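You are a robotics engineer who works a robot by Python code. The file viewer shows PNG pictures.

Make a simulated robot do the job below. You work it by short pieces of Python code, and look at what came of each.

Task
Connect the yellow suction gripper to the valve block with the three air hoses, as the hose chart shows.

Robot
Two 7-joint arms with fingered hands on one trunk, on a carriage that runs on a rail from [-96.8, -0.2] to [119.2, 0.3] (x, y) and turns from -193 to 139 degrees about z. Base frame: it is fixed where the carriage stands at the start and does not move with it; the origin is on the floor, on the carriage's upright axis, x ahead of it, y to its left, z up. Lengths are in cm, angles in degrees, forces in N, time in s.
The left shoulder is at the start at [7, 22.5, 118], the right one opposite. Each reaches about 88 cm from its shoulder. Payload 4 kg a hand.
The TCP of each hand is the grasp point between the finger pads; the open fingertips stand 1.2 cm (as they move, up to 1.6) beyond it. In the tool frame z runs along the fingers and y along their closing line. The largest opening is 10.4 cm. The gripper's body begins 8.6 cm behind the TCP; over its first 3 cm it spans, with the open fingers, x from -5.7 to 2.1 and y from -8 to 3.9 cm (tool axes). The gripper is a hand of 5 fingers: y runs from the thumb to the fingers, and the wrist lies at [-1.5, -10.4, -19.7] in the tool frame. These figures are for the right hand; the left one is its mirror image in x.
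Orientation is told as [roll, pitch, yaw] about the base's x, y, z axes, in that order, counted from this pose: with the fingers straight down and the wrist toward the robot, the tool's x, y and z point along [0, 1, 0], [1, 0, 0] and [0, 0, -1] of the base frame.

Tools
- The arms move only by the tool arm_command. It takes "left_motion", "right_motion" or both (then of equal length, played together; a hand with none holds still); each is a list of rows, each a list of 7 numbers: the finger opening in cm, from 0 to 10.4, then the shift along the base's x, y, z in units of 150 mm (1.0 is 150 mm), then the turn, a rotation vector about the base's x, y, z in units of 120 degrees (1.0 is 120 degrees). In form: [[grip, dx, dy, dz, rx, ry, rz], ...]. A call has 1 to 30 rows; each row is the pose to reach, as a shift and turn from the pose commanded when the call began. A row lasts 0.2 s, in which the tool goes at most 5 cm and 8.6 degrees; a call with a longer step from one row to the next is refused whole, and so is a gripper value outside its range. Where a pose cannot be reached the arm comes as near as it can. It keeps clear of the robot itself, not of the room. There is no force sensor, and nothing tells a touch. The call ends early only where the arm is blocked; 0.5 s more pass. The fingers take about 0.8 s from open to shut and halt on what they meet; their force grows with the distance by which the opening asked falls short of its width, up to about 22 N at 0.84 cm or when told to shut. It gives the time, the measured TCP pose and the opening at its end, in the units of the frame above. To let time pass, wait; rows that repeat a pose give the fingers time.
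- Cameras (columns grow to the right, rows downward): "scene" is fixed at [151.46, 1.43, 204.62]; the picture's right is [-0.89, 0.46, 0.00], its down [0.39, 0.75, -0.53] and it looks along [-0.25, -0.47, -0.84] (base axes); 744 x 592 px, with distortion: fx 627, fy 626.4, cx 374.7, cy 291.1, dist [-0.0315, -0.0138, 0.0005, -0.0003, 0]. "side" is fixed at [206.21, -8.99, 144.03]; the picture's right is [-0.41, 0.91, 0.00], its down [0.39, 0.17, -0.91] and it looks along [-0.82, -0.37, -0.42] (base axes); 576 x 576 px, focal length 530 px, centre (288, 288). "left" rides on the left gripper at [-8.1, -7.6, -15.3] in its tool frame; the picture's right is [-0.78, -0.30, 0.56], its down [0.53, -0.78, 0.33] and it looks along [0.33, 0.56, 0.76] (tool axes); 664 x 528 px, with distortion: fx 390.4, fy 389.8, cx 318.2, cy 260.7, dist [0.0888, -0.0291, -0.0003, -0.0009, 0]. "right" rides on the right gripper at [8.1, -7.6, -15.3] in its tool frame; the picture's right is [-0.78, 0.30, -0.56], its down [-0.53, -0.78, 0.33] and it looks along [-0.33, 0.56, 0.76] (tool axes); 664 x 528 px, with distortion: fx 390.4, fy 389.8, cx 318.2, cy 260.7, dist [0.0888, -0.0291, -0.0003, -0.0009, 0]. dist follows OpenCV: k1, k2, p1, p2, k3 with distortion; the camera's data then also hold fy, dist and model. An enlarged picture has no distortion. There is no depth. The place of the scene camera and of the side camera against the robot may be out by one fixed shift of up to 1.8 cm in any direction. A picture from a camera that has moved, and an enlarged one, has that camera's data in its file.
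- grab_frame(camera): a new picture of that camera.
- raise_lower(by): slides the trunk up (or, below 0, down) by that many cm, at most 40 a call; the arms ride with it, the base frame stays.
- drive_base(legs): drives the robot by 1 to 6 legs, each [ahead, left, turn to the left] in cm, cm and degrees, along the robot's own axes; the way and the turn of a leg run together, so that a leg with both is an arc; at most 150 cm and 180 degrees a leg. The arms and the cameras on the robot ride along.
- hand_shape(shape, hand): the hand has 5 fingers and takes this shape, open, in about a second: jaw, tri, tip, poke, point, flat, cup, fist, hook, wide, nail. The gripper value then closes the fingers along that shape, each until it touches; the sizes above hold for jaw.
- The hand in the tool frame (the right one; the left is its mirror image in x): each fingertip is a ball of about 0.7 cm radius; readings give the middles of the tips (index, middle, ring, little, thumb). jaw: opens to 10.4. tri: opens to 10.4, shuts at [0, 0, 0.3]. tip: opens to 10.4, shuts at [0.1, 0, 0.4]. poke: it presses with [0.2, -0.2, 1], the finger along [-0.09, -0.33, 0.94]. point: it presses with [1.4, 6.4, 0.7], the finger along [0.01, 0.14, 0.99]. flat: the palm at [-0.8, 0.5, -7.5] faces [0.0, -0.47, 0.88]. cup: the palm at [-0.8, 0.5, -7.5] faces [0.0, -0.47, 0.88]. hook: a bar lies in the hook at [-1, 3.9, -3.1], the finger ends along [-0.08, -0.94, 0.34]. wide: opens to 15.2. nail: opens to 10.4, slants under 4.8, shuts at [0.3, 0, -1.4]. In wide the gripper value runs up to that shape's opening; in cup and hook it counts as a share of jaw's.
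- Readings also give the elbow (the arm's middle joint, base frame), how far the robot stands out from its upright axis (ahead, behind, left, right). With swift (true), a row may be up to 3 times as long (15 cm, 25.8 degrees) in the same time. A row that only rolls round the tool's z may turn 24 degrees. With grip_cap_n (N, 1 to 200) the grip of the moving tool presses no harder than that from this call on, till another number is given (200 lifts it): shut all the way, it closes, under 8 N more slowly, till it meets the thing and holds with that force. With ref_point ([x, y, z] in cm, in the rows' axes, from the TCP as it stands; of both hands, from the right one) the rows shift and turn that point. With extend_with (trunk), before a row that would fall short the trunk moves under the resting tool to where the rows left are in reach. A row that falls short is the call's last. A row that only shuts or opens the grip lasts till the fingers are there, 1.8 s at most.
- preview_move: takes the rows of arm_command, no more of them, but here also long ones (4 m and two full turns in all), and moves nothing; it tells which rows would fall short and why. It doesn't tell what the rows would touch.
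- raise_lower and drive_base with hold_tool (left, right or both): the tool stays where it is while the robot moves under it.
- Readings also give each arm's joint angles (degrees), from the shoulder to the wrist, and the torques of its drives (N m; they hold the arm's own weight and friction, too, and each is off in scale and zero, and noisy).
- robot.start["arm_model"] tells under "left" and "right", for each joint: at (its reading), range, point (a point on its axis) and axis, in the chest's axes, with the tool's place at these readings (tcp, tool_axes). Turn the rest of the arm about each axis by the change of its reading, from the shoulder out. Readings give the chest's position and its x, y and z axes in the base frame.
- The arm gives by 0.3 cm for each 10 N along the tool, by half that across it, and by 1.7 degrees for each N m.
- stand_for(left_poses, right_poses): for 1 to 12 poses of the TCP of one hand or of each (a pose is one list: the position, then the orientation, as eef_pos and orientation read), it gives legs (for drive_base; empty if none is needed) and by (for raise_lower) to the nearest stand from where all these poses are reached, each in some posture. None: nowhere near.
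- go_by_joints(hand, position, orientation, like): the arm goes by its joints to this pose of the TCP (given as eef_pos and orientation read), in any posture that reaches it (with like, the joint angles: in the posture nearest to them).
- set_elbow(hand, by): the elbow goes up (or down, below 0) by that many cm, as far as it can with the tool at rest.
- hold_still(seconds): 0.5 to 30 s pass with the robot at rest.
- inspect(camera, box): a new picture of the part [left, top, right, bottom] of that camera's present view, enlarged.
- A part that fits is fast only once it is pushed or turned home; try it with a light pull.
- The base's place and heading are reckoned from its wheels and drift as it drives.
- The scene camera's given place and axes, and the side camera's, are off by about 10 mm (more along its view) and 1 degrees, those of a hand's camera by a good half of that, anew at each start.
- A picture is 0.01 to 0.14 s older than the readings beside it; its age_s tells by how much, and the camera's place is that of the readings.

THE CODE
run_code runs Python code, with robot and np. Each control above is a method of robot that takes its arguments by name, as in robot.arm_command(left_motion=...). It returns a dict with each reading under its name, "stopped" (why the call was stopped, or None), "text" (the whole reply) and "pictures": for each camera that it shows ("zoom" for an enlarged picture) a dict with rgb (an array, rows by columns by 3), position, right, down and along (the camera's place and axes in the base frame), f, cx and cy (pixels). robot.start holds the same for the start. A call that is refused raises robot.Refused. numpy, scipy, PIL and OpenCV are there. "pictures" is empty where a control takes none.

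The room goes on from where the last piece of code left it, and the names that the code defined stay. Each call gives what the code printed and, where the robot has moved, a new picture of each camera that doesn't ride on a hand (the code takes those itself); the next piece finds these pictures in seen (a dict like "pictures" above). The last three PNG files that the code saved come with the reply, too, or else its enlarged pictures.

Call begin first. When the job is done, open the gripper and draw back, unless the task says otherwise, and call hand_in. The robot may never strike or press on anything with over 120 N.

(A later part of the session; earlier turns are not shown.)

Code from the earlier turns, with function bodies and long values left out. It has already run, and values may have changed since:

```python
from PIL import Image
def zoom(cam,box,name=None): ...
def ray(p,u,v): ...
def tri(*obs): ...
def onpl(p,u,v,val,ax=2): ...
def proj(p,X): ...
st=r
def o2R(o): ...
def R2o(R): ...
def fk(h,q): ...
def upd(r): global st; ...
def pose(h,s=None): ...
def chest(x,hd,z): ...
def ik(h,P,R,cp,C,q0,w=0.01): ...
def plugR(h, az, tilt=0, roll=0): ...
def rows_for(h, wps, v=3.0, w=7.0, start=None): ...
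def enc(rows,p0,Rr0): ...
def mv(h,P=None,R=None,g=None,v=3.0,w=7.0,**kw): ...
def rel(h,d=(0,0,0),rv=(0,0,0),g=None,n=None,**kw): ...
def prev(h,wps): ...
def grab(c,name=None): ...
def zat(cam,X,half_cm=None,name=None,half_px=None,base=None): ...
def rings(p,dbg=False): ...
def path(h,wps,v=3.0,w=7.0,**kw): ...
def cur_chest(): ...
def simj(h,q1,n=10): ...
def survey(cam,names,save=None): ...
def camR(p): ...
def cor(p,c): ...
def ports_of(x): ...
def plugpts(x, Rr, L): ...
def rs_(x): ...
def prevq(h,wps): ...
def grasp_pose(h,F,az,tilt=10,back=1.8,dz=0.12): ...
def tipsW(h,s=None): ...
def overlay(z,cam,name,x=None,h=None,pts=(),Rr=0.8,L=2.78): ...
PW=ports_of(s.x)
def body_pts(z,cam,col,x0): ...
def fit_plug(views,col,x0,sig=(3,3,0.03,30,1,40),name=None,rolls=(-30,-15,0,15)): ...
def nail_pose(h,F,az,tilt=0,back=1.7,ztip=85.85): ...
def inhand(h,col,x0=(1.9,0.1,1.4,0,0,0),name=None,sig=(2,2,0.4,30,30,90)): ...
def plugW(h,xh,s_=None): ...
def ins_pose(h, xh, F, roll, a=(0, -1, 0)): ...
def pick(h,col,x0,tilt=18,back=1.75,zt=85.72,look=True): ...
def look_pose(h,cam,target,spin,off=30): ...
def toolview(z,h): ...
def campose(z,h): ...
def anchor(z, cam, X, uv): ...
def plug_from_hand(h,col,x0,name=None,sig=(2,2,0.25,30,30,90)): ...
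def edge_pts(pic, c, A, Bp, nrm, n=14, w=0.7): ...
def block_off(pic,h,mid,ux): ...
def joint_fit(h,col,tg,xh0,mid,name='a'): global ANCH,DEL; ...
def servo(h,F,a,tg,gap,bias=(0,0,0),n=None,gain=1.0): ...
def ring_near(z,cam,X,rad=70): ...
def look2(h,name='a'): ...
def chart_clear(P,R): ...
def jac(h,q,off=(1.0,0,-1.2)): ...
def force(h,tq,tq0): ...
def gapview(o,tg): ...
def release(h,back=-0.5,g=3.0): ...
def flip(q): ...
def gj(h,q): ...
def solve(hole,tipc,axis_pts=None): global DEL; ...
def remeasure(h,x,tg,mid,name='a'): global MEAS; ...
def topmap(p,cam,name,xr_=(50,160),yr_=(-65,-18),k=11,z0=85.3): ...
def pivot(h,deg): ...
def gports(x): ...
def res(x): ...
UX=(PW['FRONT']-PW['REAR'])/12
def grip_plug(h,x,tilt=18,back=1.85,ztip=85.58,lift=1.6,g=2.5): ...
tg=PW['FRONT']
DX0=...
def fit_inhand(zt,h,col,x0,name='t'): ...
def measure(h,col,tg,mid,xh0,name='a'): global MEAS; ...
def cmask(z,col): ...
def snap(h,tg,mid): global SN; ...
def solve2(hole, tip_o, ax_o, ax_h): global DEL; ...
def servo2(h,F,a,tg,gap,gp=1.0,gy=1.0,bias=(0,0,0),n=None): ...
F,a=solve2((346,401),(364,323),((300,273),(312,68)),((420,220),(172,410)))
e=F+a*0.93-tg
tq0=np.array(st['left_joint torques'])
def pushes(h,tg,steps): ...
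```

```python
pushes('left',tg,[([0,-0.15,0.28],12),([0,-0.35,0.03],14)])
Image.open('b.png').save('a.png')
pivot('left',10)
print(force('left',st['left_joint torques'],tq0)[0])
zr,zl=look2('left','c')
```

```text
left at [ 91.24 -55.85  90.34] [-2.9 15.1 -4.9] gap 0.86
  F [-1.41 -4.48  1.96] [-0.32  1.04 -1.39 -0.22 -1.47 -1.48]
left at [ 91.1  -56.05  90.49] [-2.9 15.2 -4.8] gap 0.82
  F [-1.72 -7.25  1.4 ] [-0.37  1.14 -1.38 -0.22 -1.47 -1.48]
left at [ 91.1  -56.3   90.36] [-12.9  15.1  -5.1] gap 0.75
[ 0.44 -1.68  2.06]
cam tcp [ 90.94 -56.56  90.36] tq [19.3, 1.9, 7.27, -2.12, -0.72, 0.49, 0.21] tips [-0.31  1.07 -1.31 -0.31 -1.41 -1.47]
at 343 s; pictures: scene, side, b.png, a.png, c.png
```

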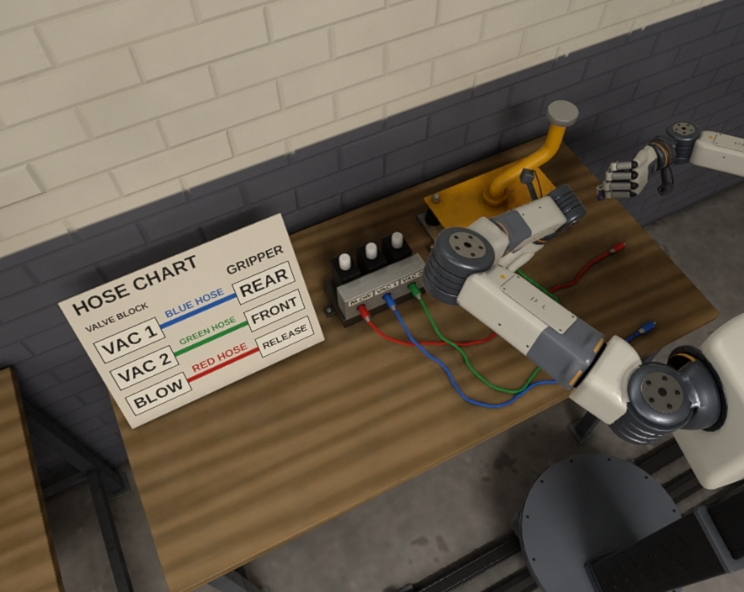

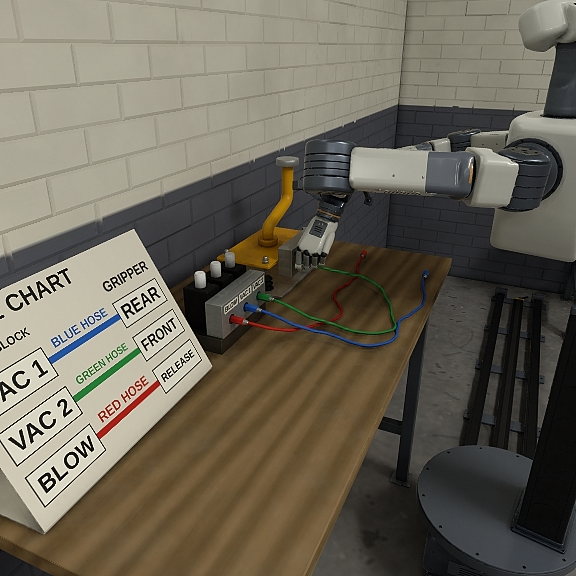

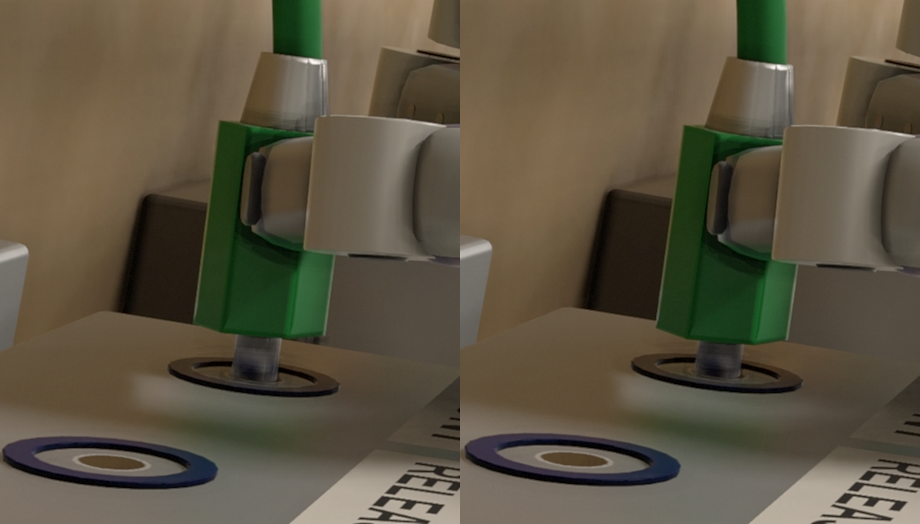

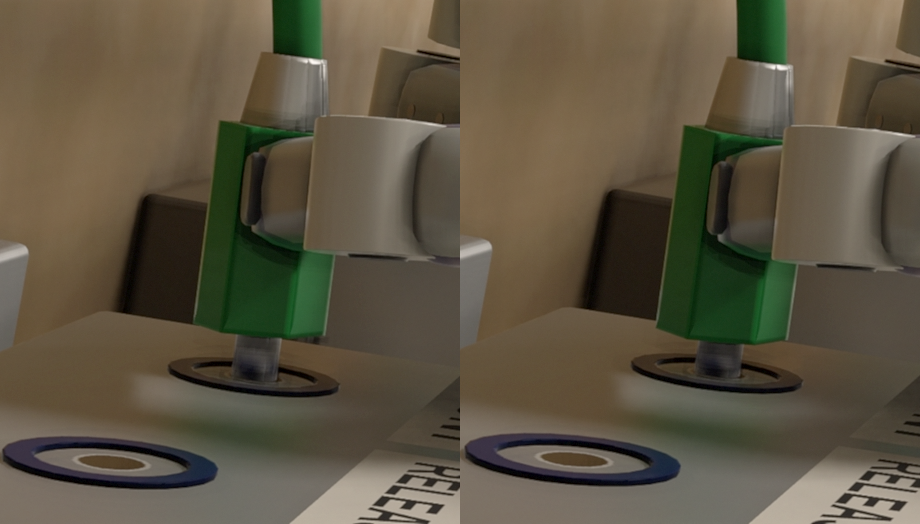

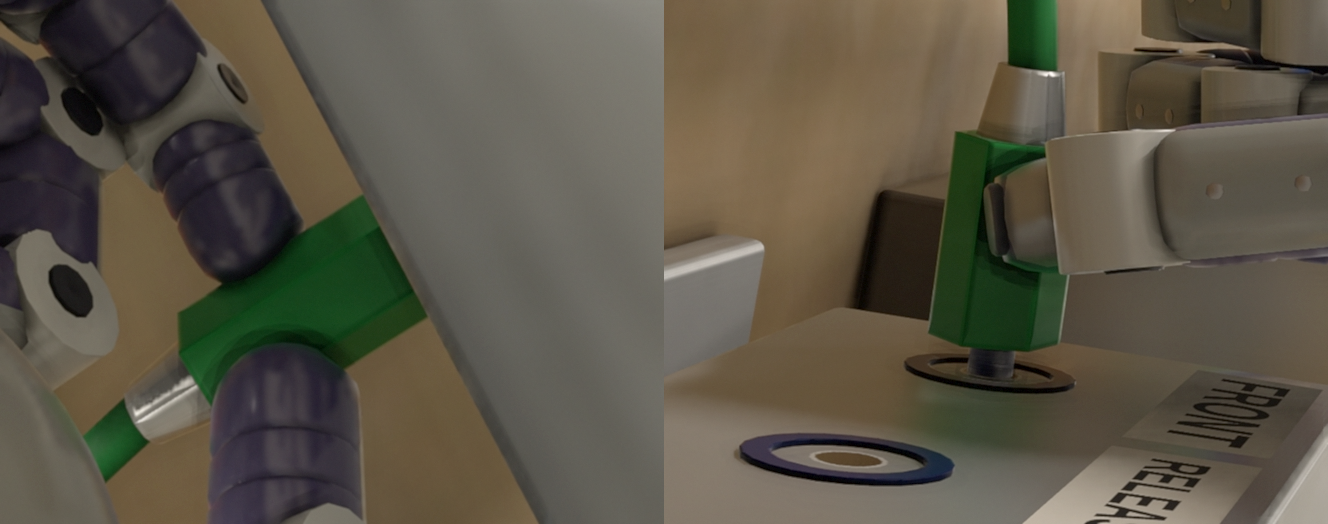

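```python
pushes('left',tg,[([0,-0.6,0.06],16),([0,-0.55,0],20),([0,-0.55,0],21)])
```

```text
left at [ 91.21 -56.7   90.45] [-12.7  15.   -5.1] gap 0.74
  F [ -1.41 -10.88   2.02] [-0.31  1.07 -1.31 -0.15 -1.26 -1.54]
left at [ 91.24 -56.99  90.34] [-12.7  15.   -5.1] gap 0.74
  F [ -2.32 -13.11   0.8 ] [-0.43  0.98 -1.24 -0.15 -1.26 -1.54]
left at [ 91.1  -57.43  90.51] [-12.6  14.9  -5. ] gap 0.74
  F [ -2.46 -18.67   2.03] [-0.31  1.13 -1.28 -0.15 -1.26 -1.54]
at 345 s; pictures: scene, side, b.png
```

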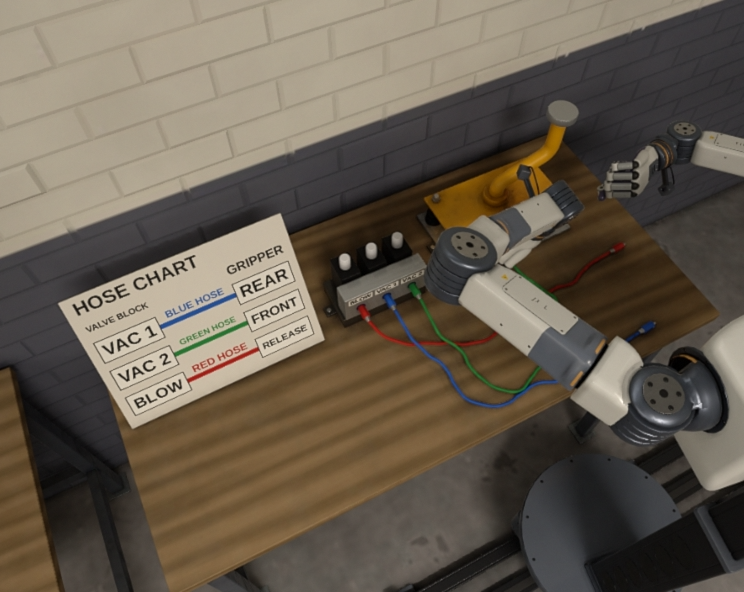

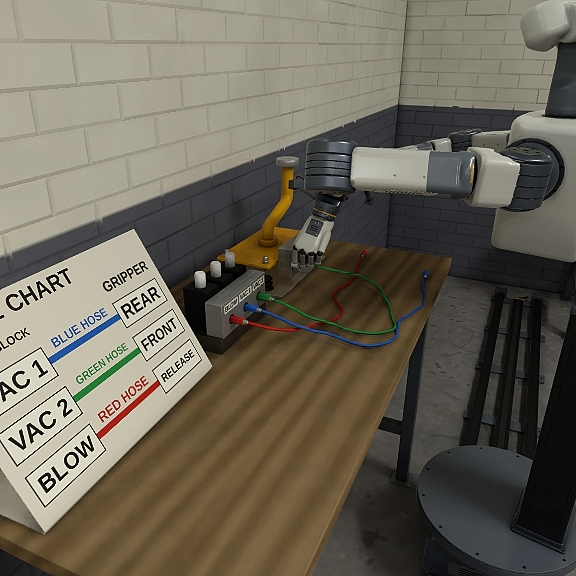

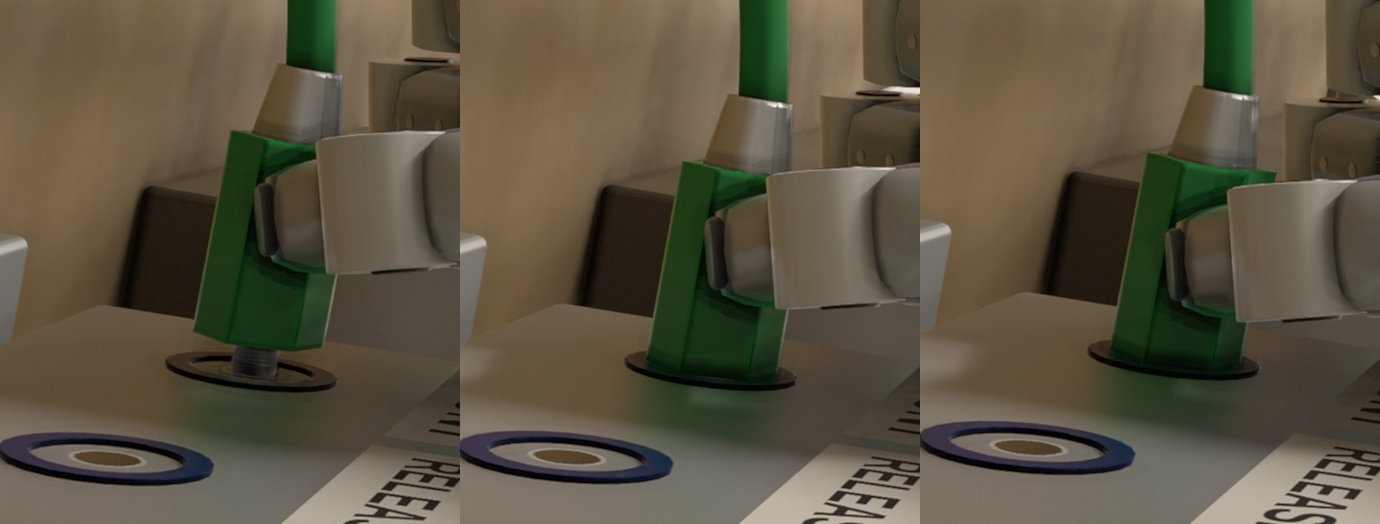

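```python
pushes('left',tg,[([0,1.0,0],20),([0,0.25,0],20)])
release('left',back=-0.25,g=2.5)
zat('right',tg+[0,1.5,0],4,'a');
```

```text
left at [ 91.09 -57.39  90.52] [-12.9  15.1  -5.1] gap 0.73
  F [-1.88 -0.7  -0.87] [-0.27  0.99 -1.3  -0.15 -1.26 -1.54]
left at [ 91.15 -57.23  90.51] [-12.9  15.2  -5.1] gap 0.73
  F [-1.3   3.82 -0.25] [-0.27  0.99 -1.3  -0.16 -1.41 -1.54]
left at [ 91.28 -57.1   90.38] [-12.7  15.1  -5. ] gap 0.66
left at [ 91.03 -57.33  90.54] [-12.8  15.   -5.3] gap 2.51
left at [ 92.07 -56.19  93.35] [-12.9  15.1  -5.2] gap 2.46
left at [ 91.89 -53.22  97.28] [-13.   15.   -5.2] gap 2.46
at 351 s; pictures: scene, side, b.png, a.png
```

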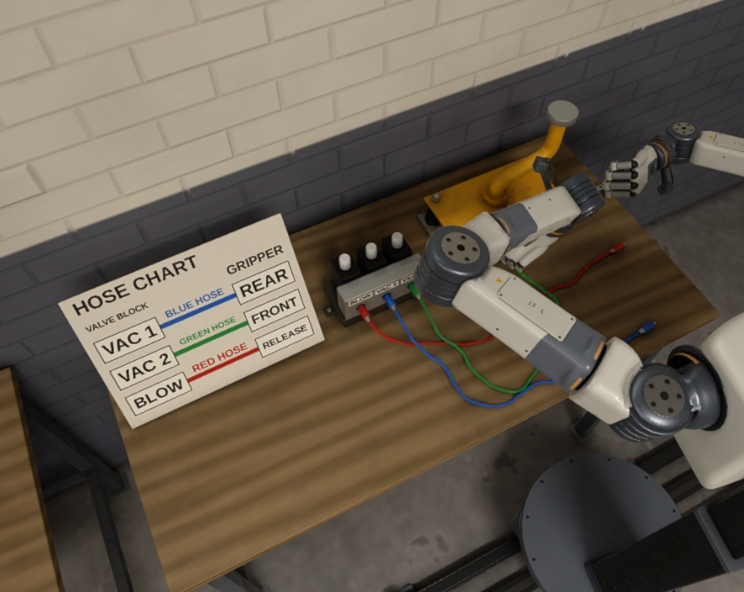

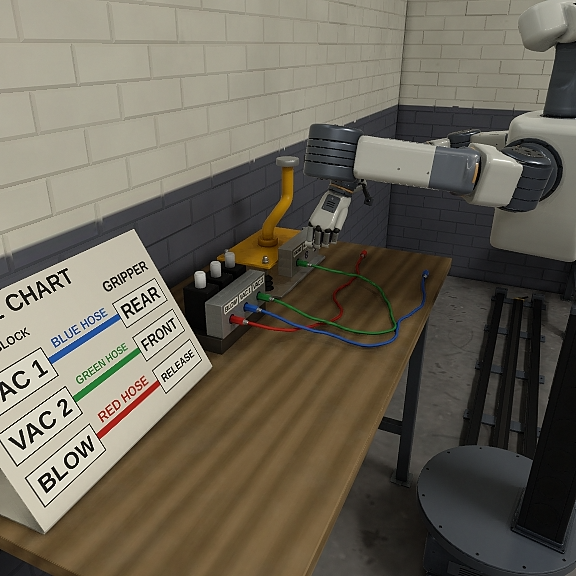

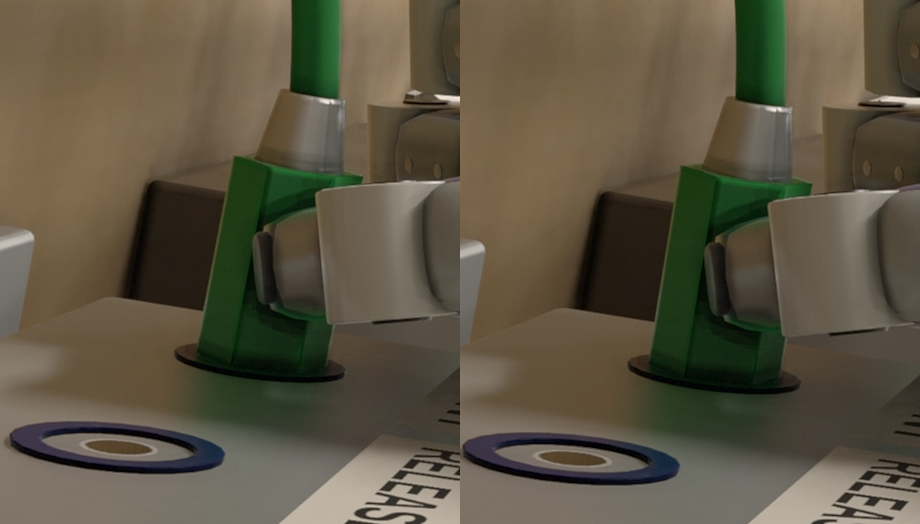

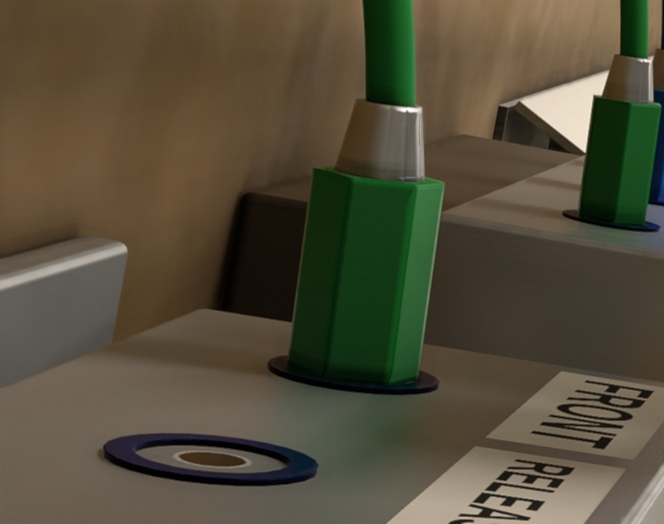

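```python
mv('right',[40,-50,116],None,v=4.5)
P,R=nail_pose('left',[62.2,-49.7,0],183,20,1.85,85.6)
wp=[([80,-48,100],plugR('left',230,15,5),None),(P+[1,0,5],R,2.5)]
t=prevq('left',wp+[(P,R,None)]);print(t)
if 'every' in t and path('left',wp,v=3.5):
    xr=pick('left','red',[62.2,-49.7,85.72,183,0,-30]);grab('left','b')
```

```text
right at [ 39.96 -50.11 115.91] [-75.3 -16.9  55.9] err 0.15 0.0 gap 0.01 q [ 86.  54. -86.  47.  -4. 112.  21.] elb [ 29. -19. 120.]
every row is in reach
left at [ 65.01 -49.55  89.13] [-20.2   0.1 -86.9] err 0.22 0.2 gap 2.46 q [  93.    9. -118.  104. -140.   66.  -44.] elb [100. -45. 122.]
plug [ 62.14 -49.45  85.73 184.38  -0.17 -40.1 ] cost 33.6
at 356 s; pictures: scene, side, a0.png, b.png
```

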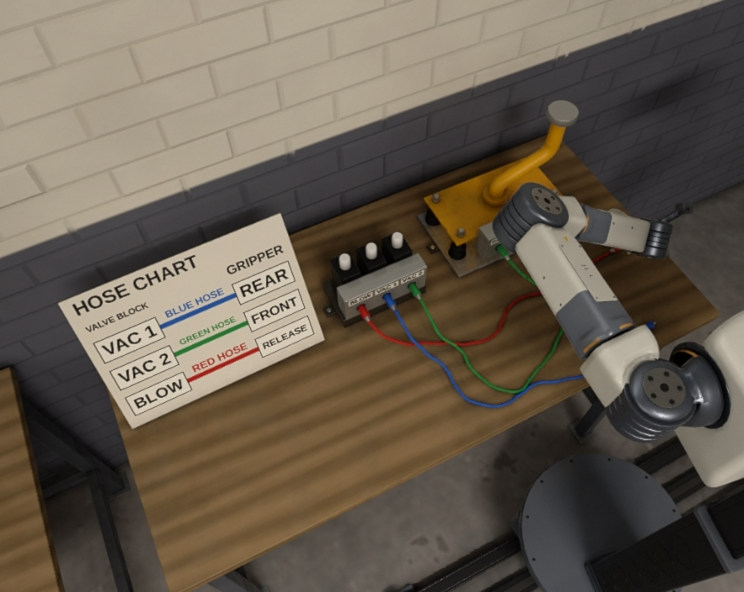

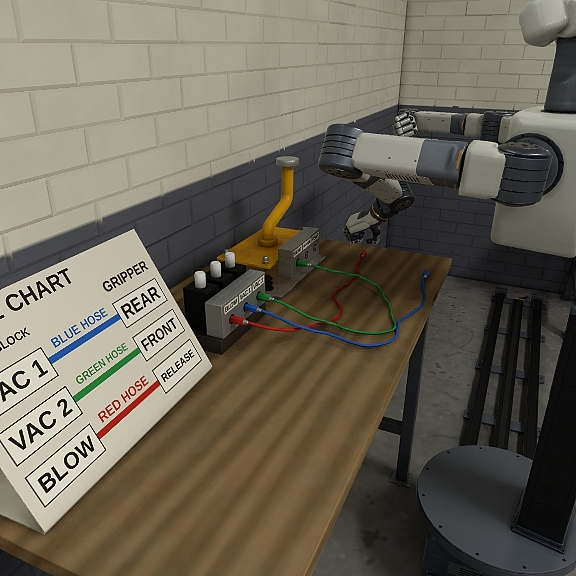

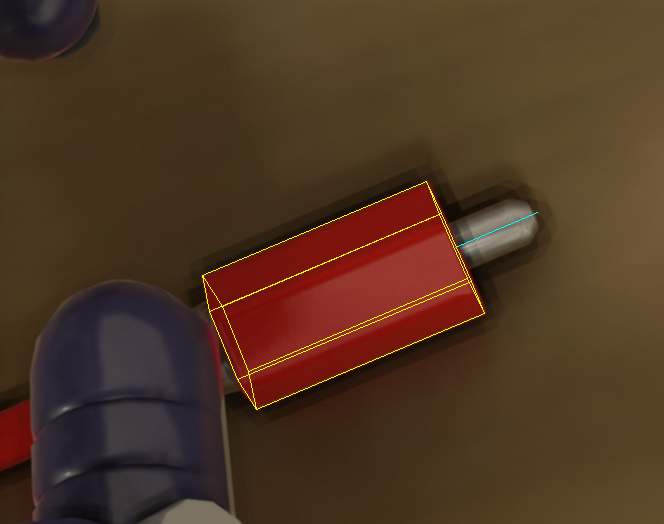

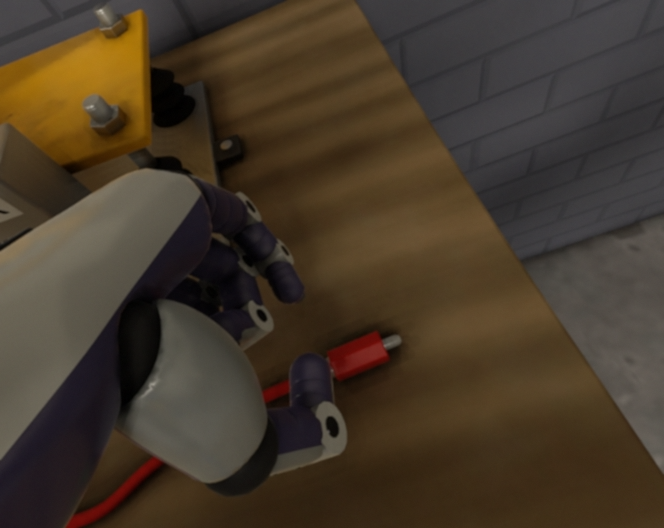

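```python
grip_plug('left',xr,tilt=21)
xh=inhand('left','red',x0=(2.1,-0.2,0.8,0,-15,0),name='c')
tg=PW['REL']
if 0.6<st['left_finger_gap']<1.4 and abs(xh[2]-0.9)<0.5:
    xg_=xh.copy();xg_[4]+=5;xg_[2]+=0.15
    P,R=ins_pose('left',xg_,tg+[0,3.6,0],6)
    path('left',[([67,-50,89],plugR('left',195,16,0),None),([77,-52,91],plugR('left',235,13,3),None),([83,-52.5,91],plugR('left',262,11,5),None),(P,R,None)],v=2,w=7,grip_cap_n=12)
    Pr,Rr=look_pose('right',tg+[-37,7,8],tg+[0,1.5,0],-135);print(Pr)
    if path('right',[(Pr,Rr,None)],v=4.5,w=8): snap('left',tg,PW['REL'])
```

```text
left at [ 63.68 -49.51  86.45] [-20.9   0.1 -85.8] err 0.17 0.2 gap 2.46 q [  89.    6. -119.  100. -143.   66.  -41.] elb [ 99. -44. 120.]
left at [ 63.79 -49.27  84.97] [-20.8   0.  -85.8] err 0.14 0.3 gap 2.46 q [  87.    6. -120.   99. -145.   66.  -40.] elb [ 99. -44. 119.]
left at [ 63.83 -49.32  84.43] [-21.    0.  -85.9] gap 2.46
[ 0.16 -0.4  -3.5 ] [ 64.22 -51.27  85.67  64.04 -47.28  85.83]
left at [ 63.87 -49.33  84.4 ] [-21.   -0.1 -85.8] gap 1.35
left at [ 63.68 -49.23  85.85] [-21.   -0.1 -85.8] gap 1.12
left at [ 63.69 -49.24  85.83] [-21.   -0.1 -85.8] gap 0.96
plug [  2.    -0.33   0.89  -2.1  -17.99 -16.9 ] cost 5.1
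   tips [-0.4   1.13 -1.38 -0.39 -1.53 -1.51]
left at [ 85.3  -53.5   89.97] [-12.9   6.3   2.3] err 0.07 0.3 gap 0.94 q [  91.   19. -111.   96. -102.  101.    5.] elb [107. -44. 121.]
[ 65.45 -56.08 105.71]
right at [ 65.48 -56.12 105.9 ] [-76.4 -17.2  56.5] err 0.19 0.3 gap 0.01 q [ 76.  40. -88.  70.  -5.  75.  11.] elb [ 34. -26. 115.]
front edge off -0.07 0.1 10 ends {1: (0.3, 0.01)}
at 367 s; pictures: scene, side, c0.png, a.png, b.png
```

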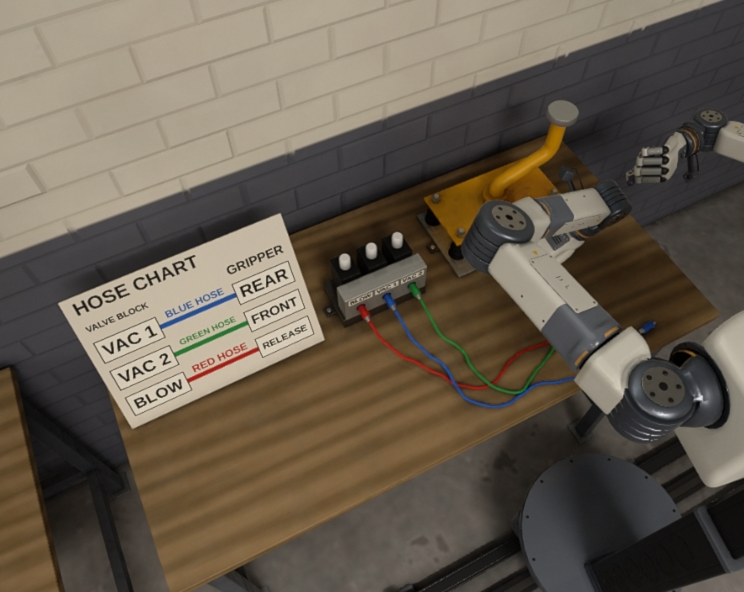

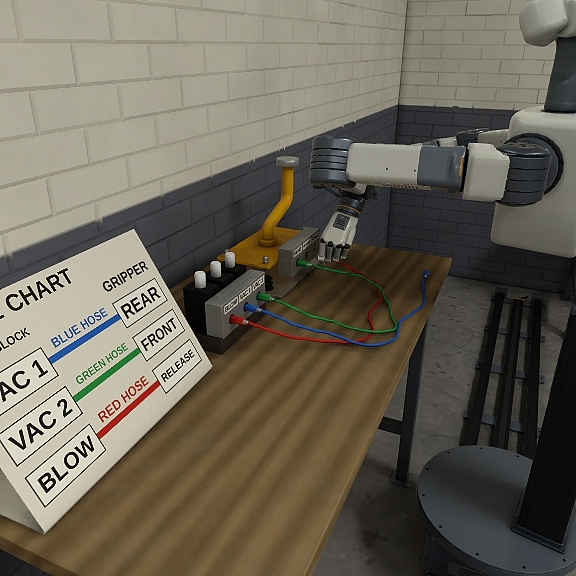

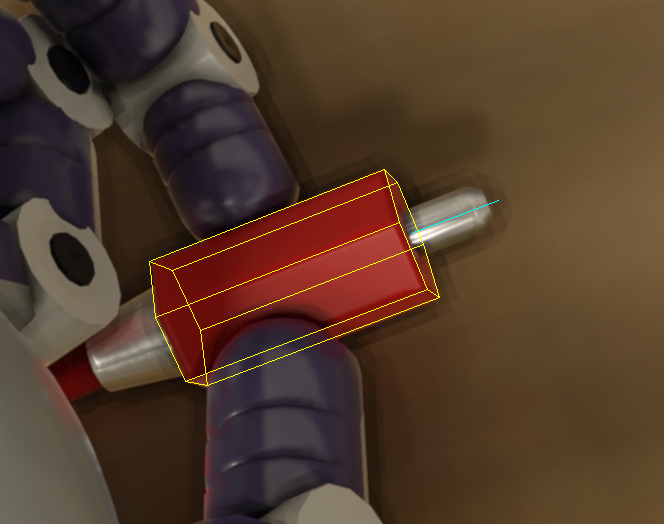

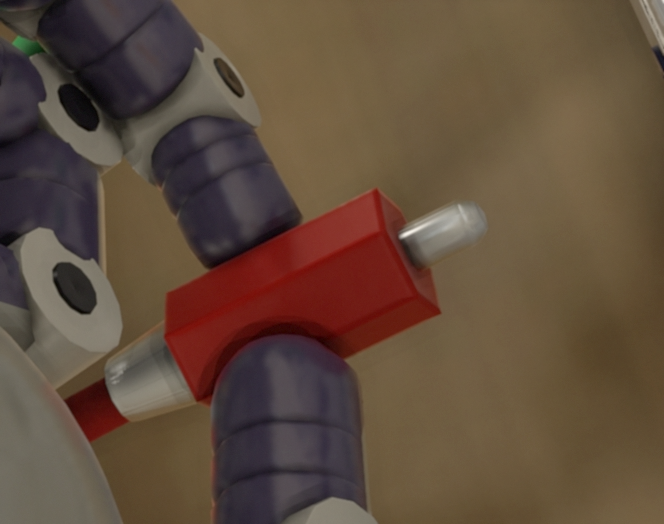

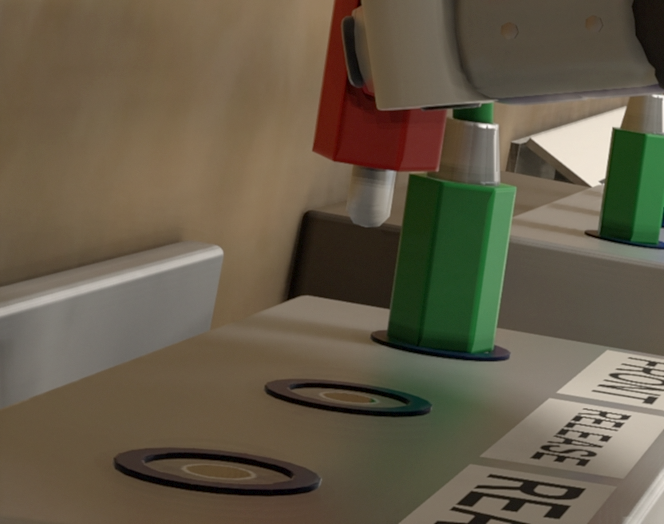

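```python
F,a=solve2((348,397),(370,205),((313,151),(334,0)),((462,224),(120,390)))
servo2('left',F,a,tg,0.85)
snap('left',tg,PW['REL'])
```

```text
tip centre in holding view [457.41 226.23] tip-port [-0.06  2.47 -0.16] axis [2.25 1.99]
move [ 0.06 -1.62  0.16] rot [ 1.99  0.   -2.25]
left at [ 85.42 -55.08  90.17] [-10.7   6.2   0.5] gap 0.86
front edge off -0.06 0.06 9 ends {1: (0.34, 0.01)}
at 368 s; pictures: scene, side, a.png, b.png
```

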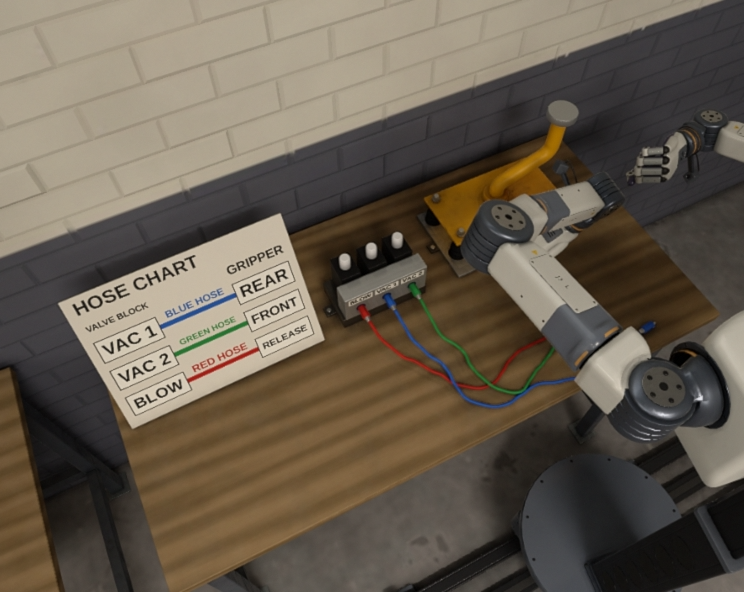

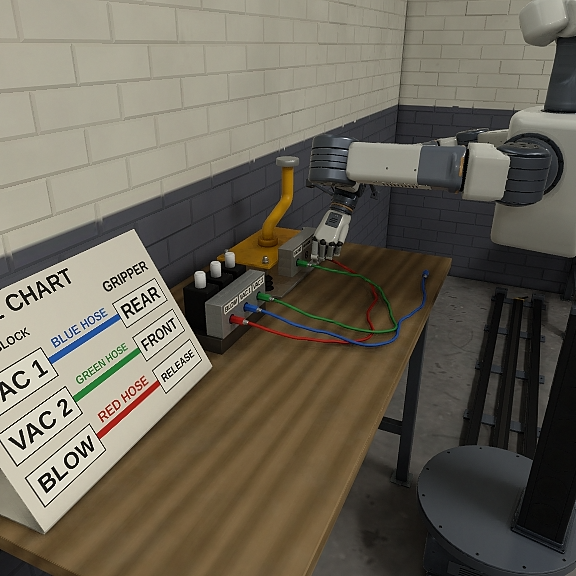

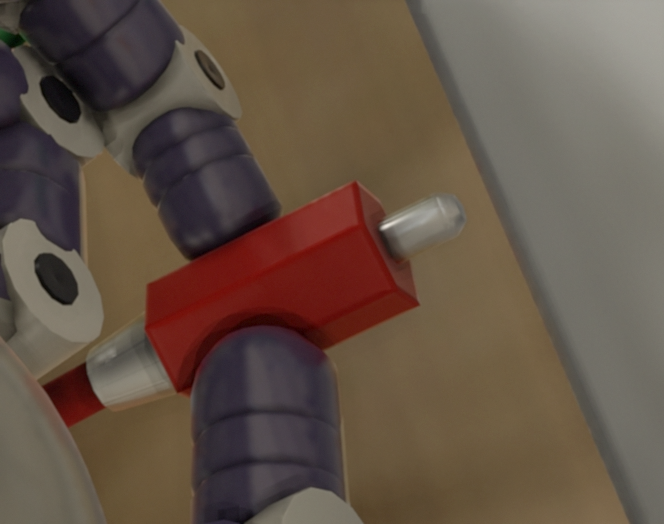

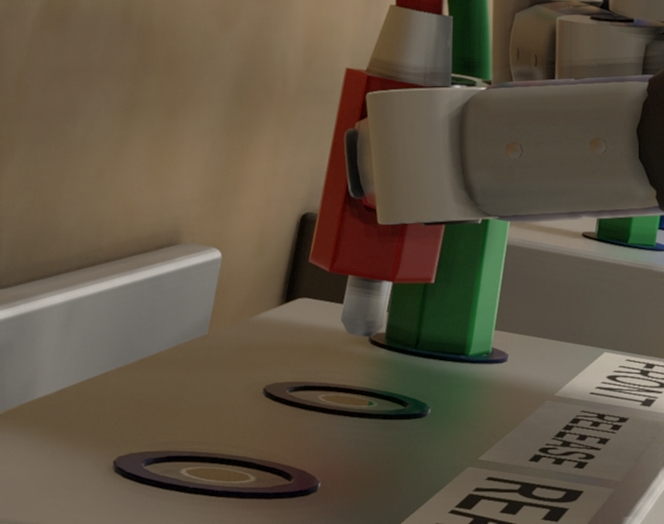

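```python
F,a=solve2((346,400),(363,314),((309,262),(346,69)),((441,216),(100,381)))
e=F+a*0.93-tg
rel('left',[-e[0]-0.05,-(e[1]-0.25),-e[2]],n=2)
tq0=np.array(st['left_joint torques'])
pushes('left',tg,[([0,-0.35,0],12),([0,-0.4,0],12),([0,-0.45,0],14)])
```

```text
tip centre in holding view [444.52 214.29] tip-port [ 0.11  0.95 -0.02] axis [ 0.03 -0.1 ]
left at [ 85.26 -55.78  90.35] [-10.8   6.1   0.4] gap 0.87
left at [ 85.26 -56.08  90.21] [-10.8   6.1   0.5] gap 0.87
  F [-0.13 -1.81 -0.42] [-0.27  1.14 -1.31 -0.3  -1.37 -1.61]
left at [ 85.22 -56.53  90.36] [-10.8   6.2   0.4] gap 0.92
  F [-0.38 -5.35 -0.32] [-0.27  1.14 -1.31 -0.3  -1.37 -1.61]
left at [ 85.27 -56.64  90.2 ] [-10.7   6.2   0.4] gap 0.9
  F [ -1.42 -10.19  -0.08] [-0.26  1.06 -1.35 -0.2  -1.32 -1.6 ]
at 370 s; pictures: scene, side, b.png
```

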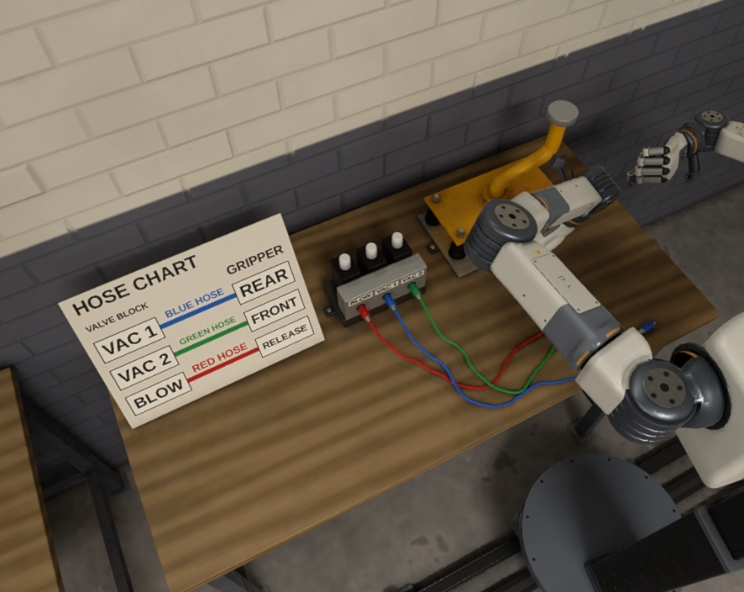

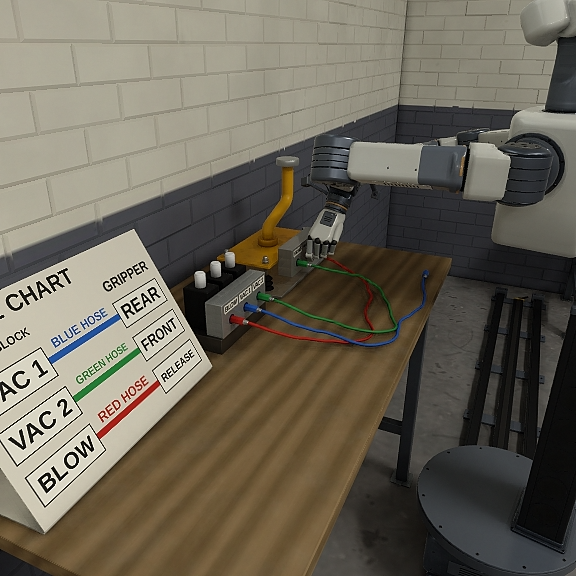

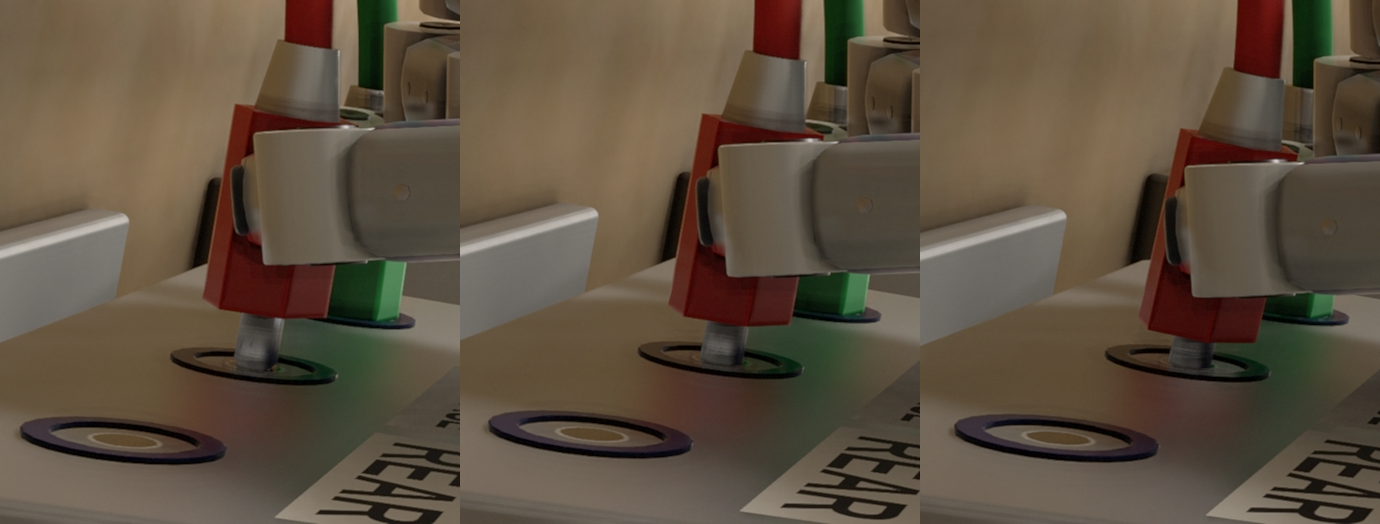

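```python
pushes('left',tg,[([0.03,-0.5,-0.05],19),([0,-0.5,0],21),([0,-0.25,0],22)])
```

```text
left at [ 85.36 -57.05  90.13] [-10.8   6.2   0.5] gap 0.8
  F [ -1.87 -10.47   0.69] [-0.29  0.98 -1.36 -0.2  -1.32 -1.6 ]
left at [ 85.4  -57.37  90.2 ] [-10.8   6.2   0.4] gap 0.79
  F [ -1.11 -16.32   0.4 ] [-0.43  0.94 -1.37 -0.17 -1.27 -1.6 ]
left at [ 85.24 -57.45  90.09] [-10.8   6.2   0.4] gap 0.79
  F [ -1.3  -18.95   0.48] [-0.28  1.01 -1.46 -0.03 -1.19 -1.59]
at 373 s; pictures: scene, side, b.png
```

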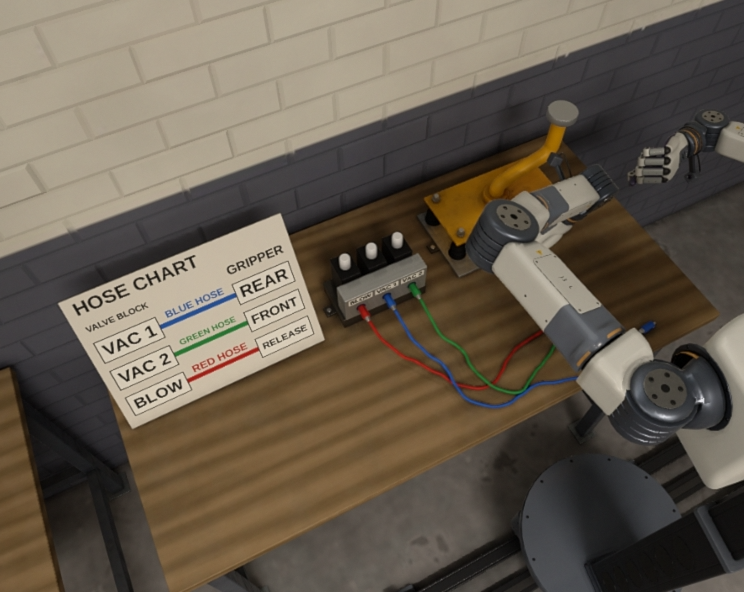

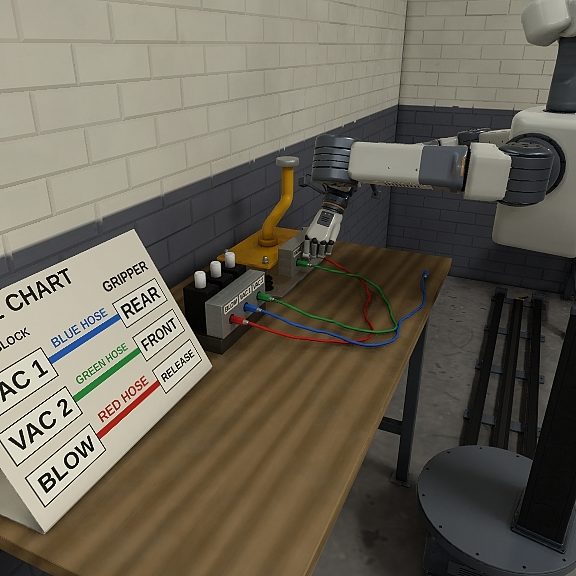

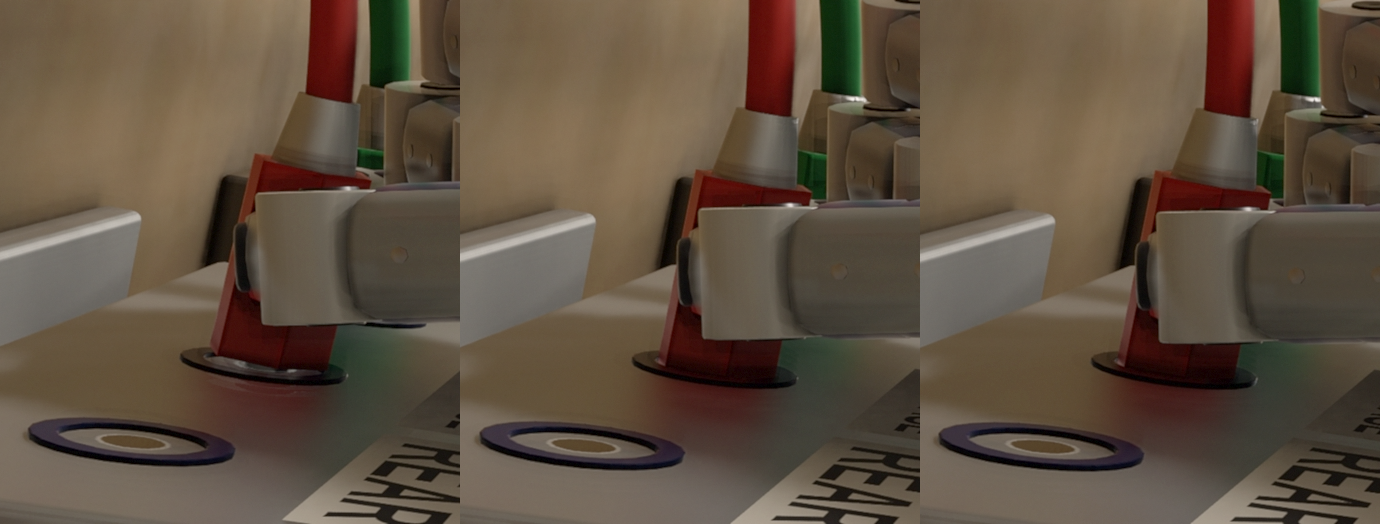

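```python
pushes('left',tg,[([0,1.0,0],20),([0,0.25,0],20)])
release('left',back=-0.25,g=2.3)
zat('right',tg+[0,1.5,0],4,'a')
mv('right',[40,-50,116],None,v=4.5)
c=cor(grab('scene'),'scene');Fb=onpl(c,655,324,85.7)+[-0.3,-0.15,0];print(Fb)
P,R=nail_pose('left',Fb,185,21,1.85,85.6)
wp=[([76,-43,100],plugR('left',225,15,5),None),(P+[1,-1,6],R,2.5)]
t=prevq('left',wp+[(P,R,None)]);print(t)
```

```text
left at [ 85.25 -57.24  90.14] [-10.9   6.2   0.5] gap 0.76
  F [-0.48 -0.65  0.39] [-0.28  1.01 -1.46 -0.12 -1.32 -1.54]
left at [ 85.35 -57.17  90.25] [-10.8   6.2   0.5] gap 0.76
  F [ 0.61  2.98 -0.32] [-0.32  0.97 -1.36 -0.23 -1.28 -1.62]
left at [ 85.37 -57.22  90.2 ] [-10.7   6.2   0.5] gap 0.68
left at [ 85.3  -57.24  90.1 ] [-10.8   6.2   0.4] gap 2.35
left at [ 85.68 -56.12  93.1 ] [-10.8   6.2   0.4] gap 2.35
left at [ 85.58 -53.23  97.04] [-10.8   6.2   0.4] gap 2.35
right at [ 39.87 -50.08 116.07] [-76.4 -17.3  56.4] err 0.17 0.0 gap 0.01 q [ 85.  53. -85.  46.  -4. 113.  21.] elb [ 30. -20. 120.]
[ 68.96 -29.42  85.7 ]
every row is in reach
at 381 s; pictures: scene, side, b.png, a.png
```

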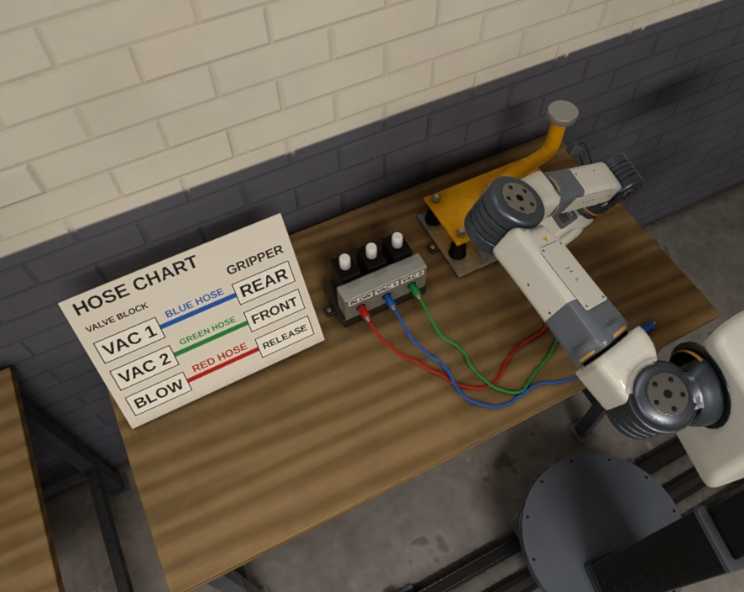

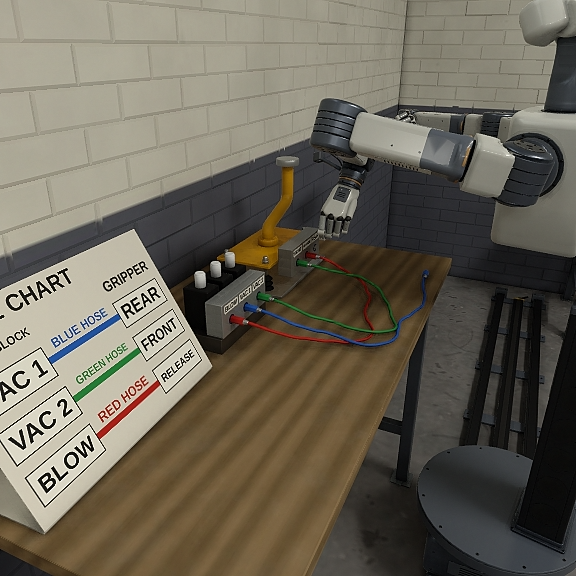

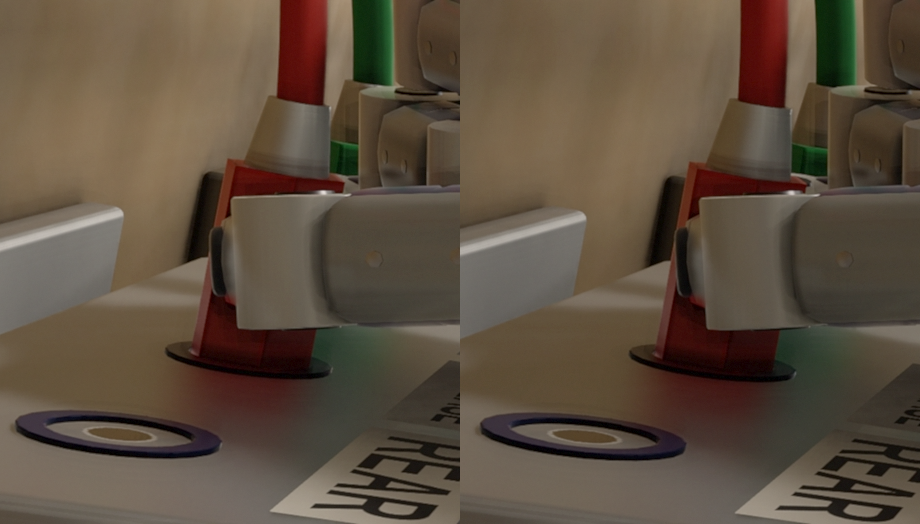

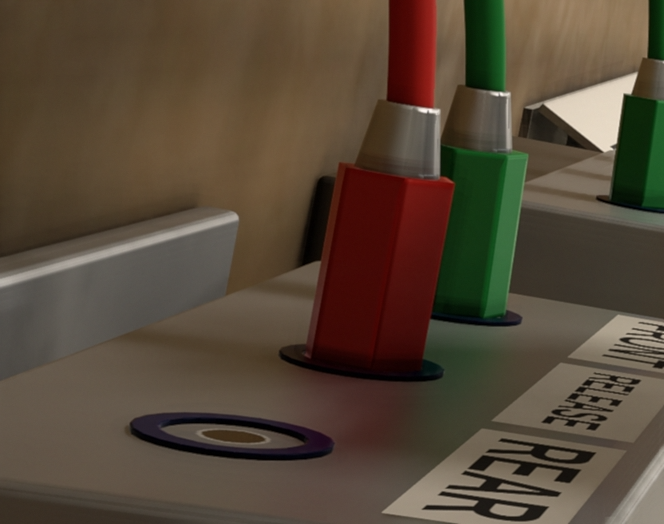

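```python
if path('left',wp,v=3):
    xb=pick('left','blue',[*Fb[:2],85.72,185,0,-30]);grab('left','b')
    P,R=nail_pose('left',xb[:3],xb[3],21,1.85,85.6);print(prevq('left',[(P+[0,0,2],R,None),(P,R,None)]))
```

```text
left at [ 71.73 -30.31  90.11] [-20.9   0.  -85.3] err 0.19 0.3 gap 2.46 q [  93.   -2. -124.  136. -144.   95.  -11.] elb [ 95. -44. 122.]
plug [ 69.59 -29.5   85.71 184.72   0.13 -13.35] cost 155.8
every row is in reach
at 384 s; pictures: scene, side, a0.png, b.png
```

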